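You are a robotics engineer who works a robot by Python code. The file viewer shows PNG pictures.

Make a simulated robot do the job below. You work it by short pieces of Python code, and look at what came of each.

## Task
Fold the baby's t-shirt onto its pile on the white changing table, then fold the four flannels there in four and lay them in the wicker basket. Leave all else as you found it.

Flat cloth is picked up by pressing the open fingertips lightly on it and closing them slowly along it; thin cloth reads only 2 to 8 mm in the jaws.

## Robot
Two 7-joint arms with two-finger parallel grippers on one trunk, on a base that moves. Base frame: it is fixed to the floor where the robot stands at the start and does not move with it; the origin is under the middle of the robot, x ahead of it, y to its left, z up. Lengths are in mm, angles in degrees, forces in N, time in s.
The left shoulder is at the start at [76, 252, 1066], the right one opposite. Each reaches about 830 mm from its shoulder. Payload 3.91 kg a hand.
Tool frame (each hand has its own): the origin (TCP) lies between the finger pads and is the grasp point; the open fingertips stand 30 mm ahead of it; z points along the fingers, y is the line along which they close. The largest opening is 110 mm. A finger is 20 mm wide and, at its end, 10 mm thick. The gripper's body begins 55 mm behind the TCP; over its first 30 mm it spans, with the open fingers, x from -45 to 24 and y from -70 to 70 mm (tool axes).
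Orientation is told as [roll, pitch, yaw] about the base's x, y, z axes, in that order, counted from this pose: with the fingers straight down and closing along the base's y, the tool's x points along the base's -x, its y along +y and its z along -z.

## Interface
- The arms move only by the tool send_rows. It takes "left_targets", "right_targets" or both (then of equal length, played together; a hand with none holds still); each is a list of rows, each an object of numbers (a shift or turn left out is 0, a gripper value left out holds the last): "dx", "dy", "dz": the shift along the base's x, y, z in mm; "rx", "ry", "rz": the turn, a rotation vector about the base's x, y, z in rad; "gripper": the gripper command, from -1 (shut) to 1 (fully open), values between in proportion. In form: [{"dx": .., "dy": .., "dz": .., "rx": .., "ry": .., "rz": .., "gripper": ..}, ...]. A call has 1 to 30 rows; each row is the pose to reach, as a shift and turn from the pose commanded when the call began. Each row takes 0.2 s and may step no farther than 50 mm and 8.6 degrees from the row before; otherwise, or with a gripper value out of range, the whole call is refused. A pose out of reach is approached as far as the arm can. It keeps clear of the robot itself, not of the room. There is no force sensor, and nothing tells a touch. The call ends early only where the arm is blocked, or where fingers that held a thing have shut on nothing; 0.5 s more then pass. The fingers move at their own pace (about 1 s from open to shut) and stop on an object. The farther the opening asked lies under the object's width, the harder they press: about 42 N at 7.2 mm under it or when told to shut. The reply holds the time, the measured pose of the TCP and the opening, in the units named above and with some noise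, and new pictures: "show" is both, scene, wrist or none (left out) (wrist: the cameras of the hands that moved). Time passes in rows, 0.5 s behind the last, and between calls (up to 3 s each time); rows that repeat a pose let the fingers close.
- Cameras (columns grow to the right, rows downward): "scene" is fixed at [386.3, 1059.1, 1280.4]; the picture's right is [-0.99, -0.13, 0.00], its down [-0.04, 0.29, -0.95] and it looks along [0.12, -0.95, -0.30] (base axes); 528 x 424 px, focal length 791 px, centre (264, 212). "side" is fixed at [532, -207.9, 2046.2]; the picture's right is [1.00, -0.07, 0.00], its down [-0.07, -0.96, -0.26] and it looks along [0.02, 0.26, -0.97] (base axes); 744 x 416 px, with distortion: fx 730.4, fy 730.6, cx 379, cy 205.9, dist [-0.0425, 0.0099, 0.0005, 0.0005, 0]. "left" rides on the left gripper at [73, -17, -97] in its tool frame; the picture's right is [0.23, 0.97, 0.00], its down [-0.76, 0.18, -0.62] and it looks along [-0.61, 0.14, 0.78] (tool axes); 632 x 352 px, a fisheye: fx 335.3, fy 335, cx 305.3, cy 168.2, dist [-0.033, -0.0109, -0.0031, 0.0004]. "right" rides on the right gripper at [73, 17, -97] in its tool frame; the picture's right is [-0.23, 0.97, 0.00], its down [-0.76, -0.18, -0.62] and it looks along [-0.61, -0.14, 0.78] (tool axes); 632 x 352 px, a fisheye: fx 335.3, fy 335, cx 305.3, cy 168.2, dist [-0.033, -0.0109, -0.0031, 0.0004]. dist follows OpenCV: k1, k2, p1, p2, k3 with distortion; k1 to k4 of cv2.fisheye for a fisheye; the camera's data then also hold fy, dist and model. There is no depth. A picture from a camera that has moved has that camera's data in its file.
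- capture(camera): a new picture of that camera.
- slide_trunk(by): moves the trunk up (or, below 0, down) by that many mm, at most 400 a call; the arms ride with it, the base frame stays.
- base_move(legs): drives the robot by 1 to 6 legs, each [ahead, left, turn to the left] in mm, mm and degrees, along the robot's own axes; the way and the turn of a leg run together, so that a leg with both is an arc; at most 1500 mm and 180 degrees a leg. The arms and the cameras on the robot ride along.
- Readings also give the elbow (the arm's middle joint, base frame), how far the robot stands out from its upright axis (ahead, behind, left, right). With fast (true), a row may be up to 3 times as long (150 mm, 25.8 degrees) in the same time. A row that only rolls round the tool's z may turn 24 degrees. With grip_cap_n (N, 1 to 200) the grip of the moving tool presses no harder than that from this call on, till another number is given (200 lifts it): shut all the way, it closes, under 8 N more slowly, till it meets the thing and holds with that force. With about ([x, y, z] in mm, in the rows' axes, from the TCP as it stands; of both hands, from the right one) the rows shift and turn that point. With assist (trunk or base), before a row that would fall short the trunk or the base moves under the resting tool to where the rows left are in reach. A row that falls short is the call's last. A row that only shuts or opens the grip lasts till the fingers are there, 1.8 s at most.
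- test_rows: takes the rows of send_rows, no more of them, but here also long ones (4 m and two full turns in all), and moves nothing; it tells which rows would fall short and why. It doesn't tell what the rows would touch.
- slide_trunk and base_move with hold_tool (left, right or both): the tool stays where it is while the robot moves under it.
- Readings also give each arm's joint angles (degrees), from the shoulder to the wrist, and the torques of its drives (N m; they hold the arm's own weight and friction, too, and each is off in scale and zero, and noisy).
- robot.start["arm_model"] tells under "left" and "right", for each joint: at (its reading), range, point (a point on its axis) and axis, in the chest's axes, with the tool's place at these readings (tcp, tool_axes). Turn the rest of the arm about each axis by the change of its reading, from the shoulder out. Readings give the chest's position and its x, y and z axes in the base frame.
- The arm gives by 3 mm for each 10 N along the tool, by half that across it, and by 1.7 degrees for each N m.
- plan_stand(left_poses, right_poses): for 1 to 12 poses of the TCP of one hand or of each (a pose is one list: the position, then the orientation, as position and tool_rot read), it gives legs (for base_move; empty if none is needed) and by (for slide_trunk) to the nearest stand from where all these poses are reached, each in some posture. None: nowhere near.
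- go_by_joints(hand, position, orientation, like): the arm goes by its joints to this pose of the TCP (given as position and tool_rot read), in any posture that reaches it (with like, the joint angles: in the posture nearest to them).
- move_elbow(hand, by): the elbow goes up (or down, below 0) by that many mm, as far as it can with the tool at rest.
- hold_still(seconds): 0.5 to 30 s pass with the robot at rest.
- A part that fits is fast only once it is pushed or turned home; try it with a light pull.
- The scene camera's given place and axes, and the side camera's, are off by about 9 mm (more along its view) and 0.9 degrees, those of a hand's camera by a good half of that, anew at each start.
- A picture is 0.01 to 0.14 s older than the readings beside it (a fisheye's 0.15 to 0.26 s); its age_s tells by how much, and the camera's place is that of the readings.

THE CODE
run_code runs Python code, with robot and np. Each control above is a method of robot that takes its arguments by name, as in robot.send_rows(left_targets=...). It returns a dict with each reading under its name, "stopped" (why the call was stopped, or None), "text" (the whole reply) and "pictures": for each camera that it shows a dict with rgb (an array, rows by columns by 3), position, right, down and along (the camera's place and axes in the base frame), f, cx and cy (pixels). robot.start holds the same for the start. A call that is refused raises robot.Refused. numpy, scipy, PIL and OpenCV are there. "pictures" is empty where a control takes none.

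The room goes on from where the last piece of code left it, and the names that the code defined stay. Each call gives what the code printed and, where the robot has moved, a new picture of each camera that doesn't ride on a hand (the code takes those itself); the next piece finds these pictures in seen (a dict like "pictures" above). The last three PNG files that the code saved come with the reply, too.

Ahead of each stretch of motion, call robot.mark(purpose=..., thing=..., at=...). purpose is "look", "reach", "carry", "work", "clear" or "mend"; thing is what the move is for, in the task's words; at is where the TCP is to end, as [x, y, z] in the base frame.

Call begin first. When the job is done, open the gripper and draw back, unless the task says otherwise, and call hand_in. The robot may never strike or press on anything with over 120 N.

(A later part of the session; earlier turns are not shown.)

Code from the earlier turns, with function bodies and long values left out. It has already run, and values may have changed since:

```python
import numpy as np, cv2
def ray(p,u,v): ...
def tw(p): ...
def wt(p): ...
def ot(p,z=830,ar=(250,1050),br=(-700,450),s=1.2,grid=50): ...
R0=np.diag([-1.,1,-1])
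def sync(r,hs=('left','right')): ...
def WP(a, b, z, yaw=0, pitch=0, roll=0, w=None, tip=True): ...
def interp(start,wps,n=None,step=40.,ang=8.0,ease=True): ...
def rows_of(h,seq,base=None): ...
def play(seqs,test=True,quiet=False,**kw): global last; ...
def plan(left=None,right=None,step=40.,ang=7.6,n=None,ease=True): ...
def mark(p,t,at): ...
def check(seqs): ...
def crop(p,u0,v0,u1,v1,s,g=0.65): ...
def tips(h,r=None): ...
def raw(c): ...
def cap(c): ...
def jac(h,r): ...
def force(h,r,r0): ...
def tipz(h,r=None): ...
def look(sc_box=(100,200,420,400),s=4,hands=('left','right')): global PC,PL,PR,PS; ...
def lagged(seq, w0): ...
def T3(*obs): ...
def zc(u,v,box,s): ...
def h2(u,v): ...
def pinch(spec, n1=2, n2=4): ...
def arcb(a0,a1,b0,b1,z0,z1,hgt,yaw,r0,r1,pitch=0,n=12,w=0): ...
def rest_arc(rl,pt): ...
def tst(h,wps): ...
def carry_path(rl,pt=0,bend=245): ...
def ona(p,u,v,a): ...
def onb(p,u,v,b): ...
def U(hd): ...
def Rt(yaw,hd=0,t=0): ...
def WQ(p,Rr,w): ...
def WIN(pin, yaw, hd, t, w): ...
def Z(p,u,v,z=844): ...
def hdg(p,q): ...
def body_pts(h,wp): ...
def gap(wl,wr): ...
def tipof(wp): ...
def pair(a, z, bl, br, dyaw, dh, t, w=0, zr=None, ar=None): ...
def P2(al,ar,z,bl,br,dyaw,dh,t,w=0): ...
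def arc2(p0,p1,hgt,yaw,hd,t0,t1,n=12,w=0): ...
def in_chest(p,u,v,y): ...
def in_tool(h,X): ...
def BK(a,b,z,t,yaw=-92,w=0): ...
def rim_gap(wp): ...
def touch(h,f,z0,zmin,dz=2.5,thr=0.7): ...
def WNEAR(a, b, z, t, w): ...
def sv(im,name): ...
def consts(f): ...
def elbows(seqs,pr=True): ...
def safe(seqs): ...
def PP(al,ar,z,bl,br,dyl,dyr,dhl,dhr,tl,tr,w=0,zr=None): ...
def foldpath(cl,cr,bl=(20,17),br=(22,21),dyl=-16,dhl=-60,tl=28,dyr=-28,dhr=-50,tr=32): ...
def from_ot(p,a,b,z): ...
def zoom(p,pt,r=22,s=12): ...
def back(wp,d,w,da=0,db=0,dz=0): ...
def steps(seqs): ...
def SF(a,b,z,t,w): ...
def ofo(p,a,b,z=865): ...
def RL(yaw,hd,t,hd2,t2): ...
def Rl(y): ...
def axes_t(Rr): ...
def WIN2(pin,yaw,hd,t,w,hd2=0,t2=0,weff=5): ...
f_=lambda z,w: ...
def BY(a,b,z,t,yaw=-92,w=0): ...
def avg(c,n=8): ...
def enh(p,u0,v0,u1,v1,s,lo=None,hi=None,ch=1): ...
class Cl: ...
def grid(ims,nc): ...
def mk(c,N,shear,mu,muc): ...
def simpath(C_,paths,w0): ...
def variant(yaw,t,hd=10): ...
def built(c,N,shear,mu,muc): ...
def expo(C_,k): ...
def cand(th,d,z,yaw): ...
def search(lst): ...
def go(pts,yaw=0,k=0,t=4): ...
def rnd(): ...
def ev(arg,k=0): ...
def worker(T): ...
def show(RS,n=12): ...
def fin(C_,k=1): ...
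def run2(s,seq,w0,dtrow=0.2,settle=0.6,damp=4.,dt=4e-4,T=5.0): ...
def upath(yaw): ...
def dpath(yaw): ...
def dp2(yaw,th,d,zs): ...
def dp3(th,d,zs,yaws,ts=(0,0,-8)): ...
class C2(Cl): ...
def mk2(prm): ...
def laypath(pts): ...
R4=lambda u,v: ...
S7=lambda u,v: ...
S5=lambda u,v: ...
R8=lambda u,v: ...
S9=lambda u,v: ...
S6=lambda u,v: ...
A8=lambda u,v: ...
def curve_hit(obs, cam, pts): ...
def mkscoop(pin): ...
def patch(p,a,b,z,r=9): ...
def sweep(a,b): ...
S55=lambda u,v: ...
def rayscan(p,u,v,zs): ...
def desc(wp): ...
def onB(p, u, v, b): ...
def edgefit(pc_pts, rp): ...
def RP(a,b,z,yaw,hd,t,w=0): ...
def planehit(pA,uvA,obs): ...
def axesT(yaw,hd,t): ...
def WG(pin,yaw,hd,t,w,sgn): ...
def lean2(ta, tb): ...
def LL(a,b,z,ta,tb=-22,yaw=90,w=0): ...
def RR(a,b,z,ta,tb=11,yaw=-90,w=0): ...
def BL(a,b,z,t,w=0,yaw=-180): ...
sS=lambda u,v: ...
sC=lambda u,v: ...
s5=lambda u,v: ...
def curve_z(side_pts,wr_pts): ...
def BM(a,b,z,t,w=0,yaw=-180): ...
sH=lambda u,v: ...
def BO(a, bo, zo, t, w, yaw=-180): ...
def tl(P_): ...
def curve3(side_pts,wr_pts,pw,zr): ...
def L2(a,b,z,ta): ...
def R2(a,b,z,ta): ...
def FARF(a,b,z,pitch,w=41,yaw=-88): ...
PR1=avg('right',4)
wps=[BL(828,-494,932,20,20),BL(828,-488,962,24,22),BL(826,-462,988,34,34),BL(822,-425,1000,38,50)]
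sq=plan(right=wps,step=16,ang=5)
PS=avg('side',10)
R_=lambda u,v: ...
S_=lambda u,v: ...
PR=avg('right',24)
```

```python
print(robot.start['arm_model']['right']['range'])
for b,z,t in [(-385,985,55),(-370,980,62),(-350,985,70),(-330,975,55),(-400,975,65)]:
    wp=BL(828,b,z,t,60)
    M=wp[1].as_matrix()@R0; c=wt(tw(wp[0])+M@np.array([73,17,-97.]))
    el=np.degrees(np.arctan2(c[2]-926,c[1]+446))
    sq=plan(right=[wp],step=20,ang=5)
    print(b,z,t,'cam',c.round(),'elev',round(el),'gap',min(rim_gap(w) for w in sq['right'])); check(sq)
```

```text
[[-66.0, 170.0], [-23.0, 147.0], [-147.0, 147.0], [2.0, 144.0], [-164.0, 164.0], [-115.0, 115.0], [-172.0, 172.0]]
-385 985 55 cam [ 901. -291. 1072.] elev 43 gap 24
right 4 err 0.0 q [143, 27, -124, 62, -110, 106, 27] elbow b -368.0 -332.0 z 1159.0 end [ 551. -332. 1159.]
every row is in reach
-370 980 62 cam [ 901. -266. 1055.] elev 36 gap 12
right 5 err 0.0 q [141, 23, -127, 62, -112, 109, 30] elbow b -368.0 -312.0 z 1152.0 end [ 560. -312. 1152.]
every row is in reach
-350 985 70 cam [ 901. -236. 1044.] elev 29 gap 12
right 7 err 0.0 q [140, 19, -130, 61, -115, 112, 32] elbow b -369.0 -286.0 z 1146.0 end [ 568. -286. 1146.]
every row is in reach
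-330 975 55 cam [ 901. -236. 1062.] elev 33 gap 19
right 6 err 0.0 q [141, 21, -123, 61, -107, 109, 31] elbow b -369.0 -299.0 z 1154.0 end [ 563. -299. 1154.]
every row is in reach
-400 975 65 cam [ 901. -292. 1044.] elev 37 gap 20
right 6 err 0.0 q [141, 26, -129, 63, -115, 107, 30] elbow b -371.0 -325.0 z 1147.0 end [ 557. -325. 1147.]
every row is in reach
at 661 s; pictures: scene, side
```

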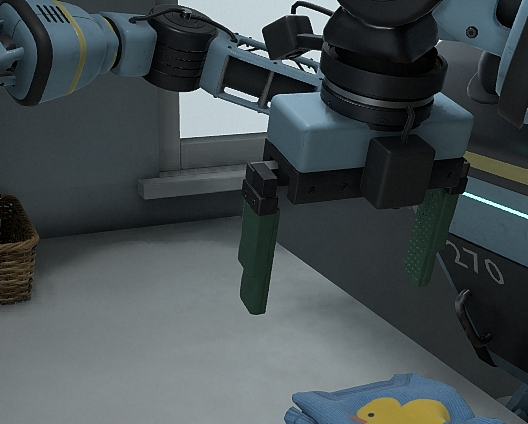

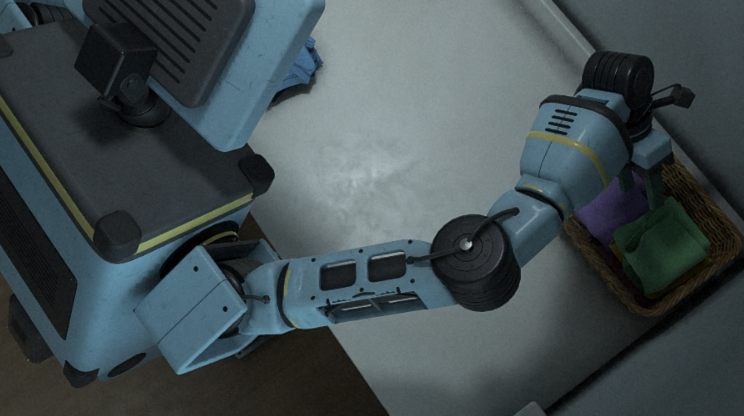

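```python
wps=[BL(830,-372,998,50,50),BL(838,-312,985,59,50)]
sq=plan(right=wps,step=24,ang=5); steps(sq); safe(sq); check(sq); print([rim_gap(w) for w in sq['right']])
assert min(rim_gap(w) for w in sq['right'])>=15
mark('clear','green flannel',wps[-1])
play(sq)
PR=avg('right',24); PS=avg('side',10)
sv(crop(PR,0,0,632,352,2,0.6),'a.png')
sv(crop(PR,220,0,380,170,6.5,0.45),'b.png')
```

```text
right 6 max step 22.6 ang 4.4
right 6 err 0.0 q [140, 16, -124, 55, -109, 111, 29] elbow b -364.0 -269.0 z 1149.0 end [ 571. -269. 1149.]
every row is in reach
[56, 44, 36, 34, 39, 48]
 t=662.6 stop=None
  left: T[627.7, 269.7, 1103.8] w=109.8 q=[153, 48, -93, 99, -57, 95, -38] el=[421, 525, 1190] tq=[19.79, -2.89, 8.71, -2.6, 0.14, -0.21]
  right: T[837.9, -286.5, 1000.3] w=49.8 q=[140, 16, -124, 55, -109, 111, 29] el=[571, -270, 1147] tq=[20.51, -1.0, 3.52, -3.34, -0.74, 0.45]
at 663 s; pictures: scene, side, a.png, b.png
```

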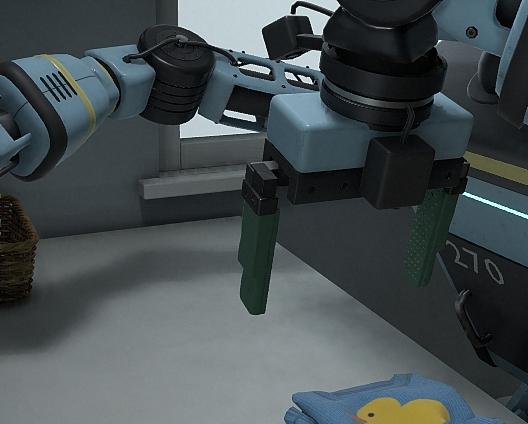

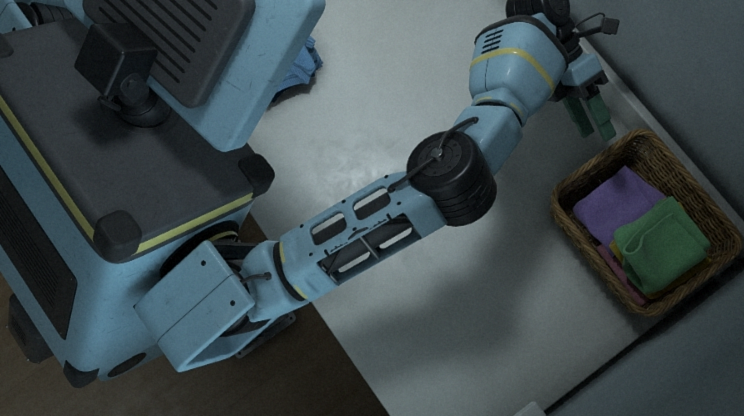

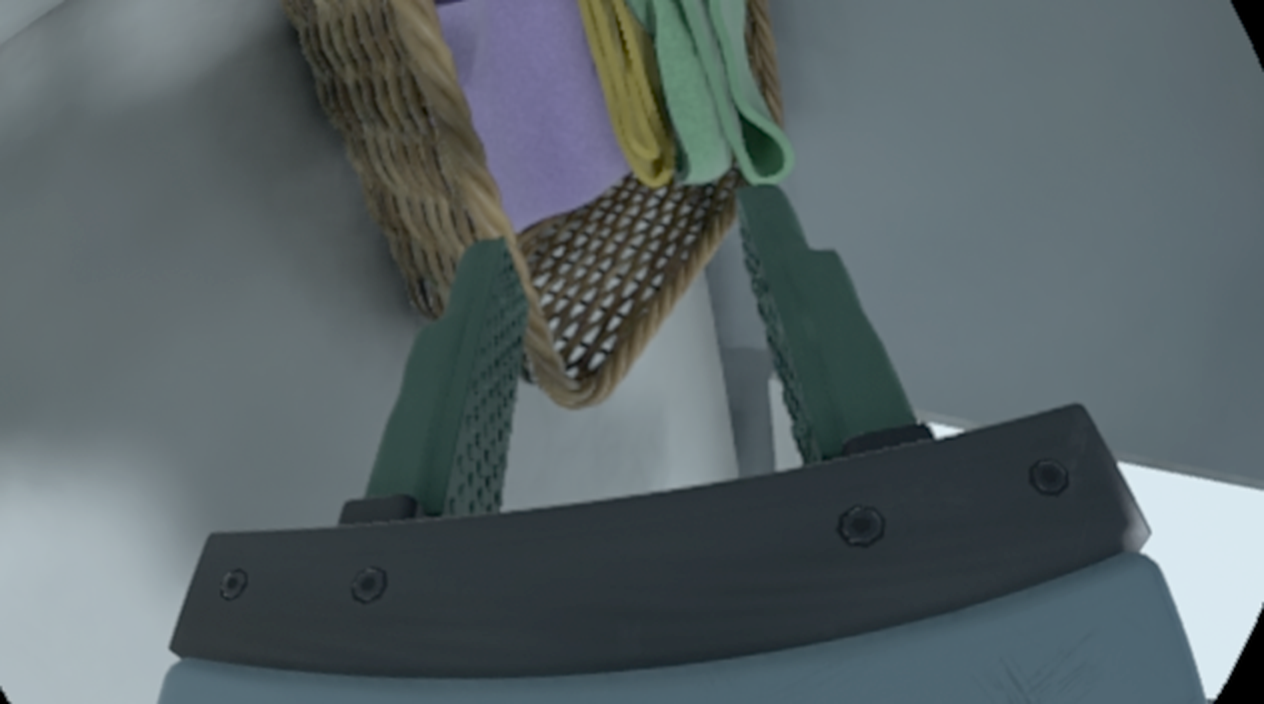

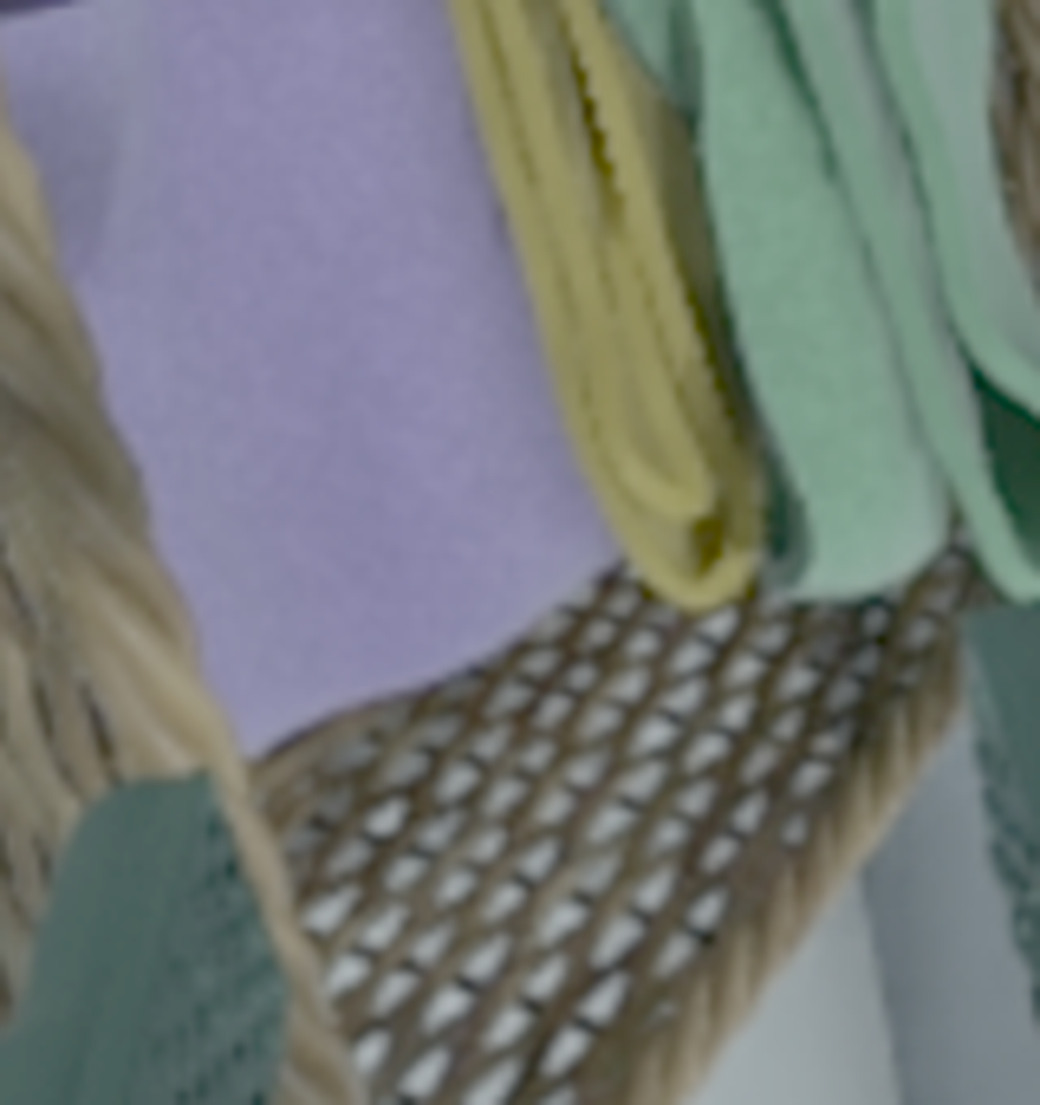

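```python
R_=lambda u,v:(PR,220+u/6.5,v/6.5)
def atb(u,v,bs):
    o,d=ray(*R_(u,v)); O=wt(o); D=wt(o+d*100)-O
    return [(O+D*(b-O[1])/D[1]).round(1).tolist() for b in bs]
for nm,pts,bs in (('l2',[(695,20),(702,170),(740,360),(800,520)],(-440,-444,-448)),('l3',[(790,10),(850,200),(910,390)],(-452,-458,-464)),('top',[(875,20),(925,200),(955,330)],(-466,-470,-474)),('ytop',[(590,20),(650,200),(705,390)],(-448,-452,-456))):
    for p in pts: print(nm,p,atb(*p,bs))
wp=BL(822,-425,1000,38,50); M=wp[1].as_matrix()@R0; print('old cam',wt(tw(wp[0])+M@np.array([73,17,-97.])).round())
sv(ot(PS,925,(720,940),(-590,-400),4.5,10),'a.png')
```

```text
l2 (695, 20) [[860.2, -440.0, 929.2], [859.3, -444.0, 926.9], [858.4, -448.0, 924.6]]
l2 (702, 170) [[840.3, -440.0, 925.3], [839.0, -444.0, 923.0], [837.7, -448.0, 920.6]]
l2 (740, 360) [[813.6, -440.0, 924.7], [811.9, -444.0, 922.3], [810.1, -448.0, 919.9]]
l2 (800, 520) [[790.2, -440.0, 928.5], [788.0, -444.0, 926.2], [785.8, -448.0, 923.9]]
l3 (790, 10) [[857.8, -452.0, 935.9], [856.4, -458.0, 932.7], [855.0, -464.0, 929.6]]
l3 (850, 200) [[831.6, -452.0, 938.6], [829.5, -458.0, 935.6], [827.5, -464.0, 932.5]]
l3 (910, 390) [[804.5, -452.0, 942.1], [801.7, -458.0, 939.1], [799.0, -464.0, 936.1]]
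top (875, 20) [[852.4, -466.0, 940.4], [851.5, -470.0, 938.5], [850.5, -474.0, 936.6]]
top (925, 200) [[826.7, -466.0, 942.5], [825.3, -470.0, 940.6], [823.9, -474.0, 938.8]]
top (955, 330) [[807.5, -466.0, 943.5], [805.9, -470.0, 941.7], [804.2, -474.0, 939.8]]
ytop (590, 20) [[859.7, -448.0, 909.5], [858.8, -452.0, 906.9], [857.9, -456.0, 904.4]]
ytop (650, 200) [[833.8, -448.0, 911.8], [832.4, -452.0, 909.3], [831.1, -456.0, 906.8]]
ytop (705, 390) [[805.5, -448.0, 913.4], [803.7, -452.0, 910.9], [801.9, -456.0, 908.4]]
old cam [ 895. -360. 1111.]
at 663 s; pictures: a.png
```

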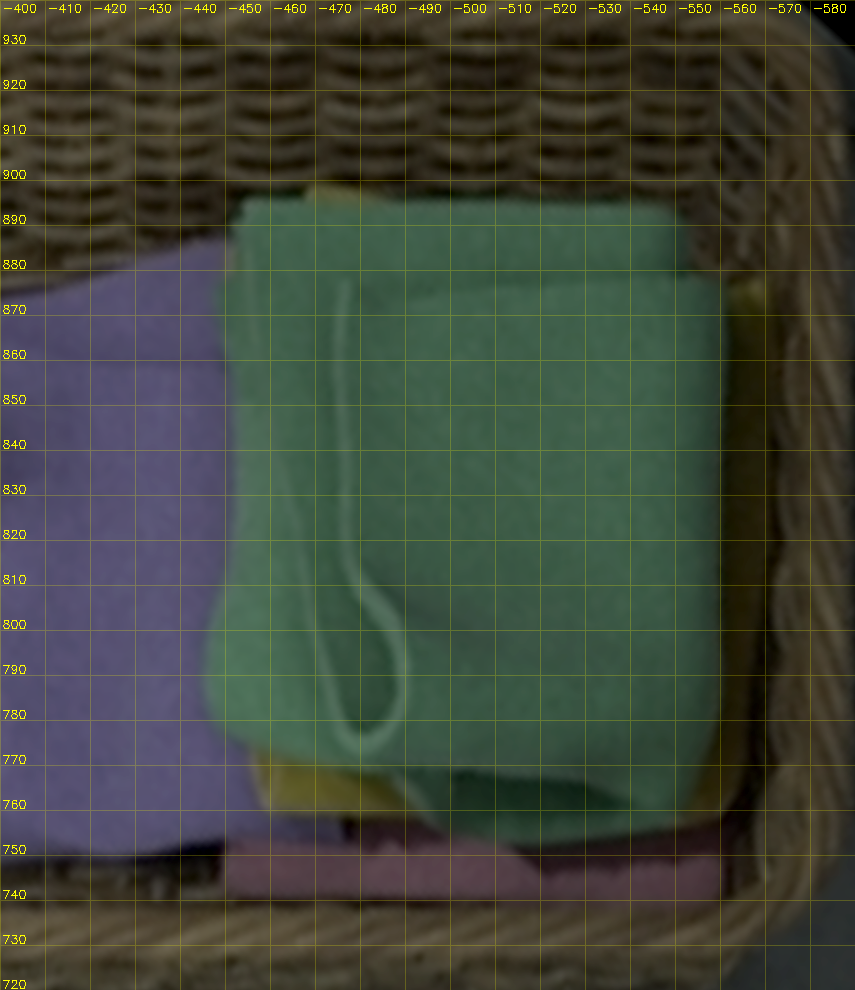

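```python
wps=[BL(790,-280,1025,44,80,-175),BL(680,-235,1070,18,110,-160)]
sq=plan(right=wps,step=34,ang=6.5); steps(sq); safe(sq); check(sq); print([rim_gap(w) for w in sq['right']])
assert min(rim_gap(w) for w in sq['right'])>=15
mark('clear','green flannel',wps[-1])
play(sq)
PS=avg('side',12); PC=avg('scene',8)
sv(ot(PS,915,(700,980),(-610,-320),3.2,20),'a.png')
sv(crop(PC,240,330,528,424,4,0.8),'b.png')
s0=robot.start['pictures']['side']['rgb']
sv(np.vstack([(255*(s0/255.)**0.7).astype(np.uint8),(255*(PS['rgb']/255.)**0.7).astype(np.uint8)]),'c.png')
```

```text
right 8 max step 27.1 ang 6.3
right 8 err 0.0 q [156, 44, -99, 99, -78, 112, 35] elbow b -414.0 -289.0 z 1166.0 end [ 480. -414. 1209.]
every row is in reach
[68, 89, 111, 119, 128, 137, 145, 151]
 t=664.7 stop=None
  left: T[627.6, 269.7, 1103.7] w=109.8 q=[153, 48, -93, 99, -57, 95, -38] el=[421, 525, 1190] tq=[20.31, -3.72, 8.72, -2.65, 0.09, -0.07]
  right: T[676.2, -226.9, 1098.4] w=109.8 q=[159, 43, -103, 99, -76, 109, 34] el=[475, -413, 1219] tq=[14.03, -3.82, 5.74, -2.93, -0.2, 0.24]
at 665 s; pictures: scene, side, a.png, b.png, c.png
```

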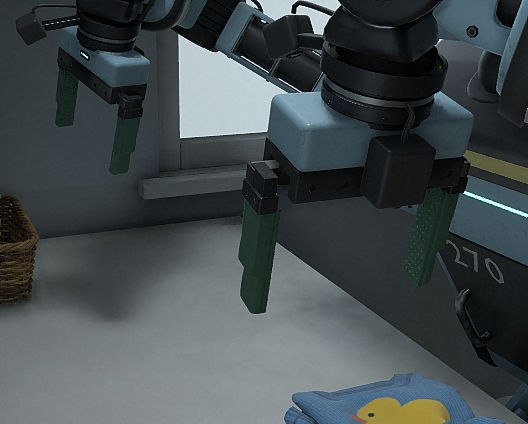

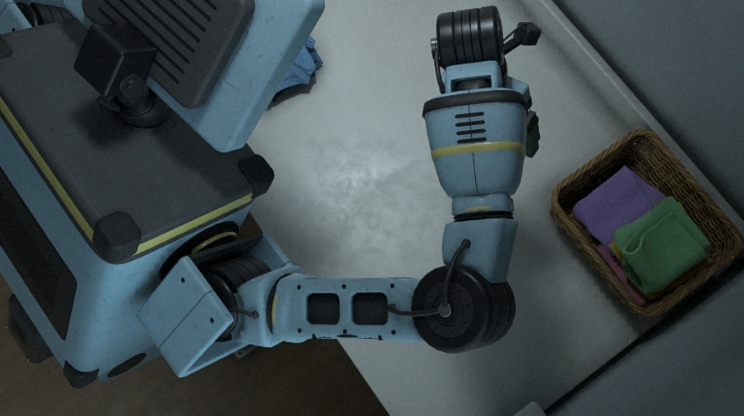

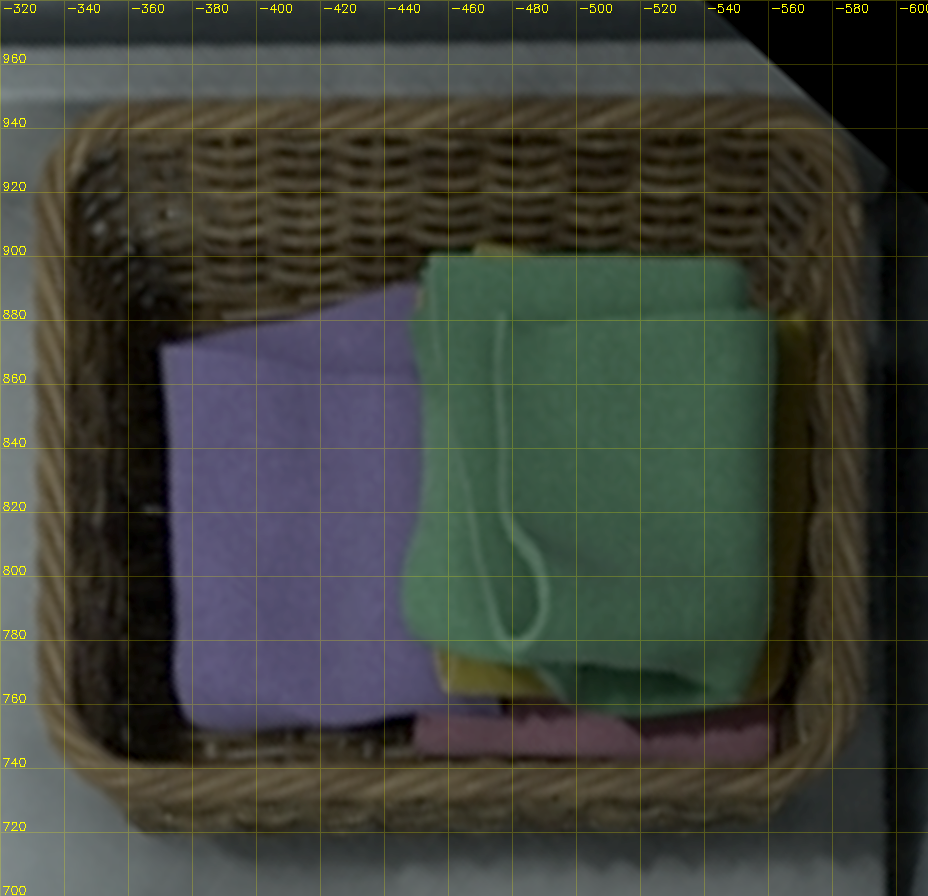

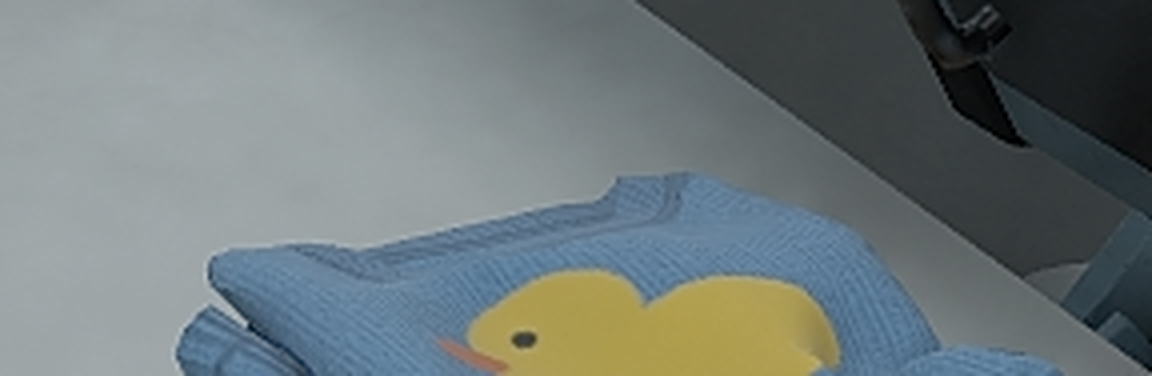

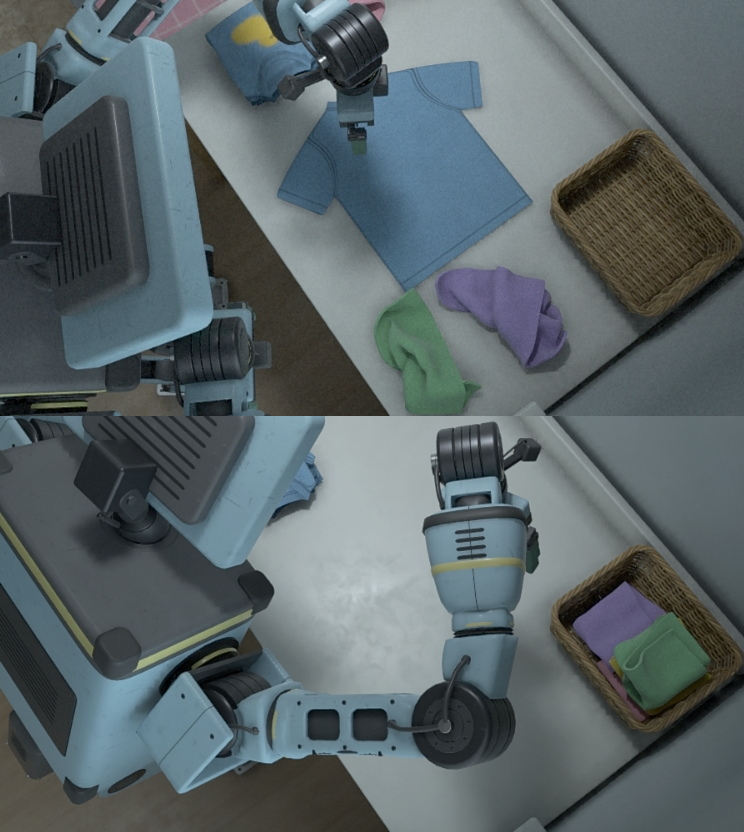

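```python
sv(crop(avg('left',4),0,0,632,352,2,0.8),'a.png')
sv(crop(avg('right',4),0,0,632,352,2,0.8),'b.png')
```

```text
at 665 s; pictures: a.png, b.png
```

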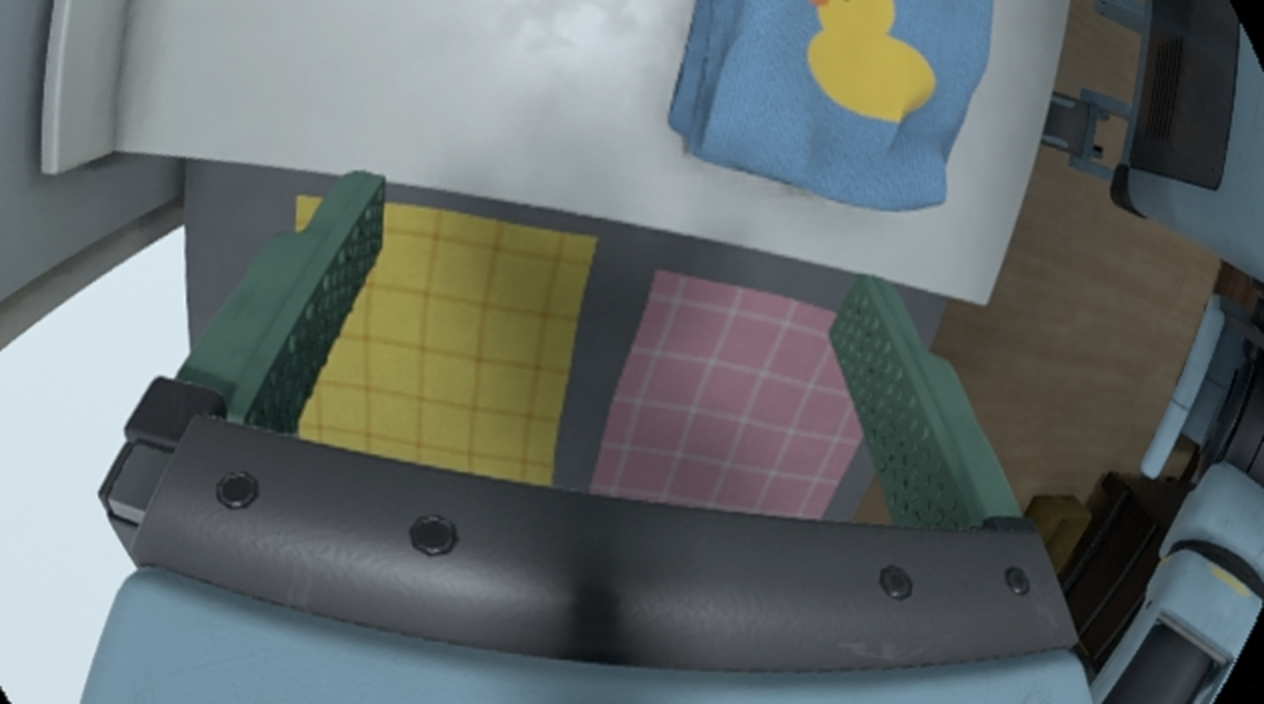

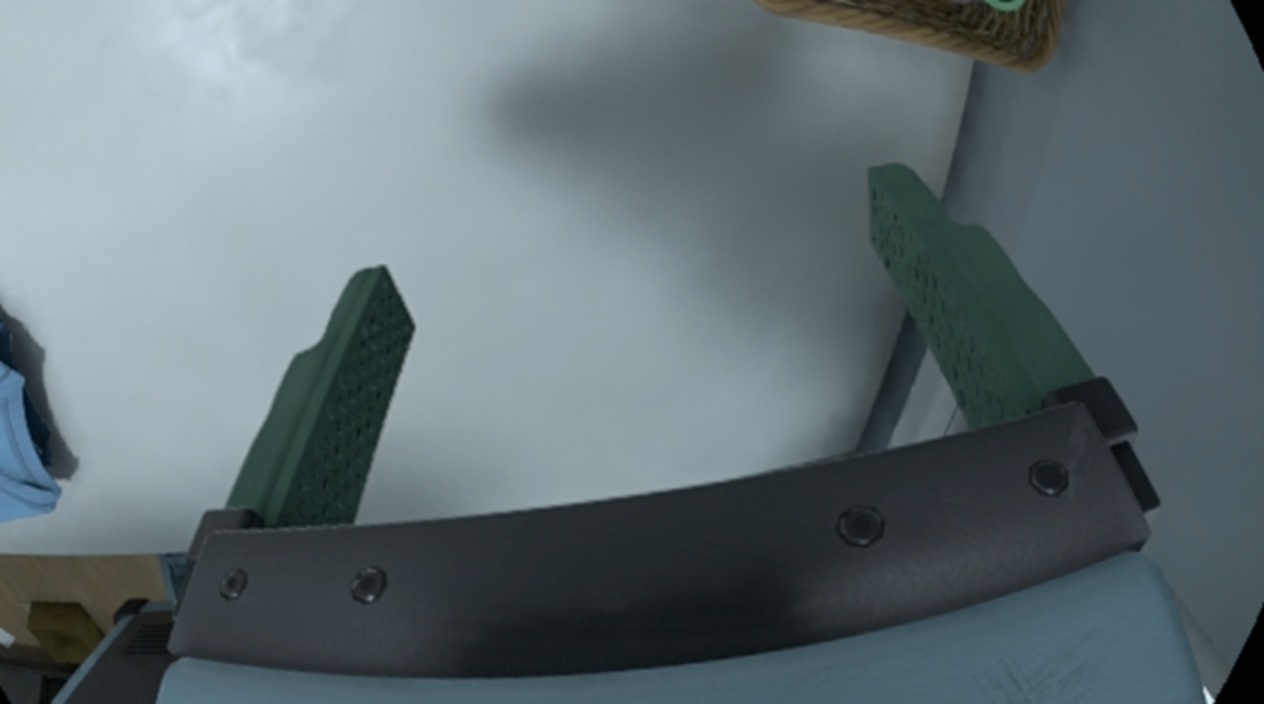

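Request:
hand_in()

```text
Handed in.
```

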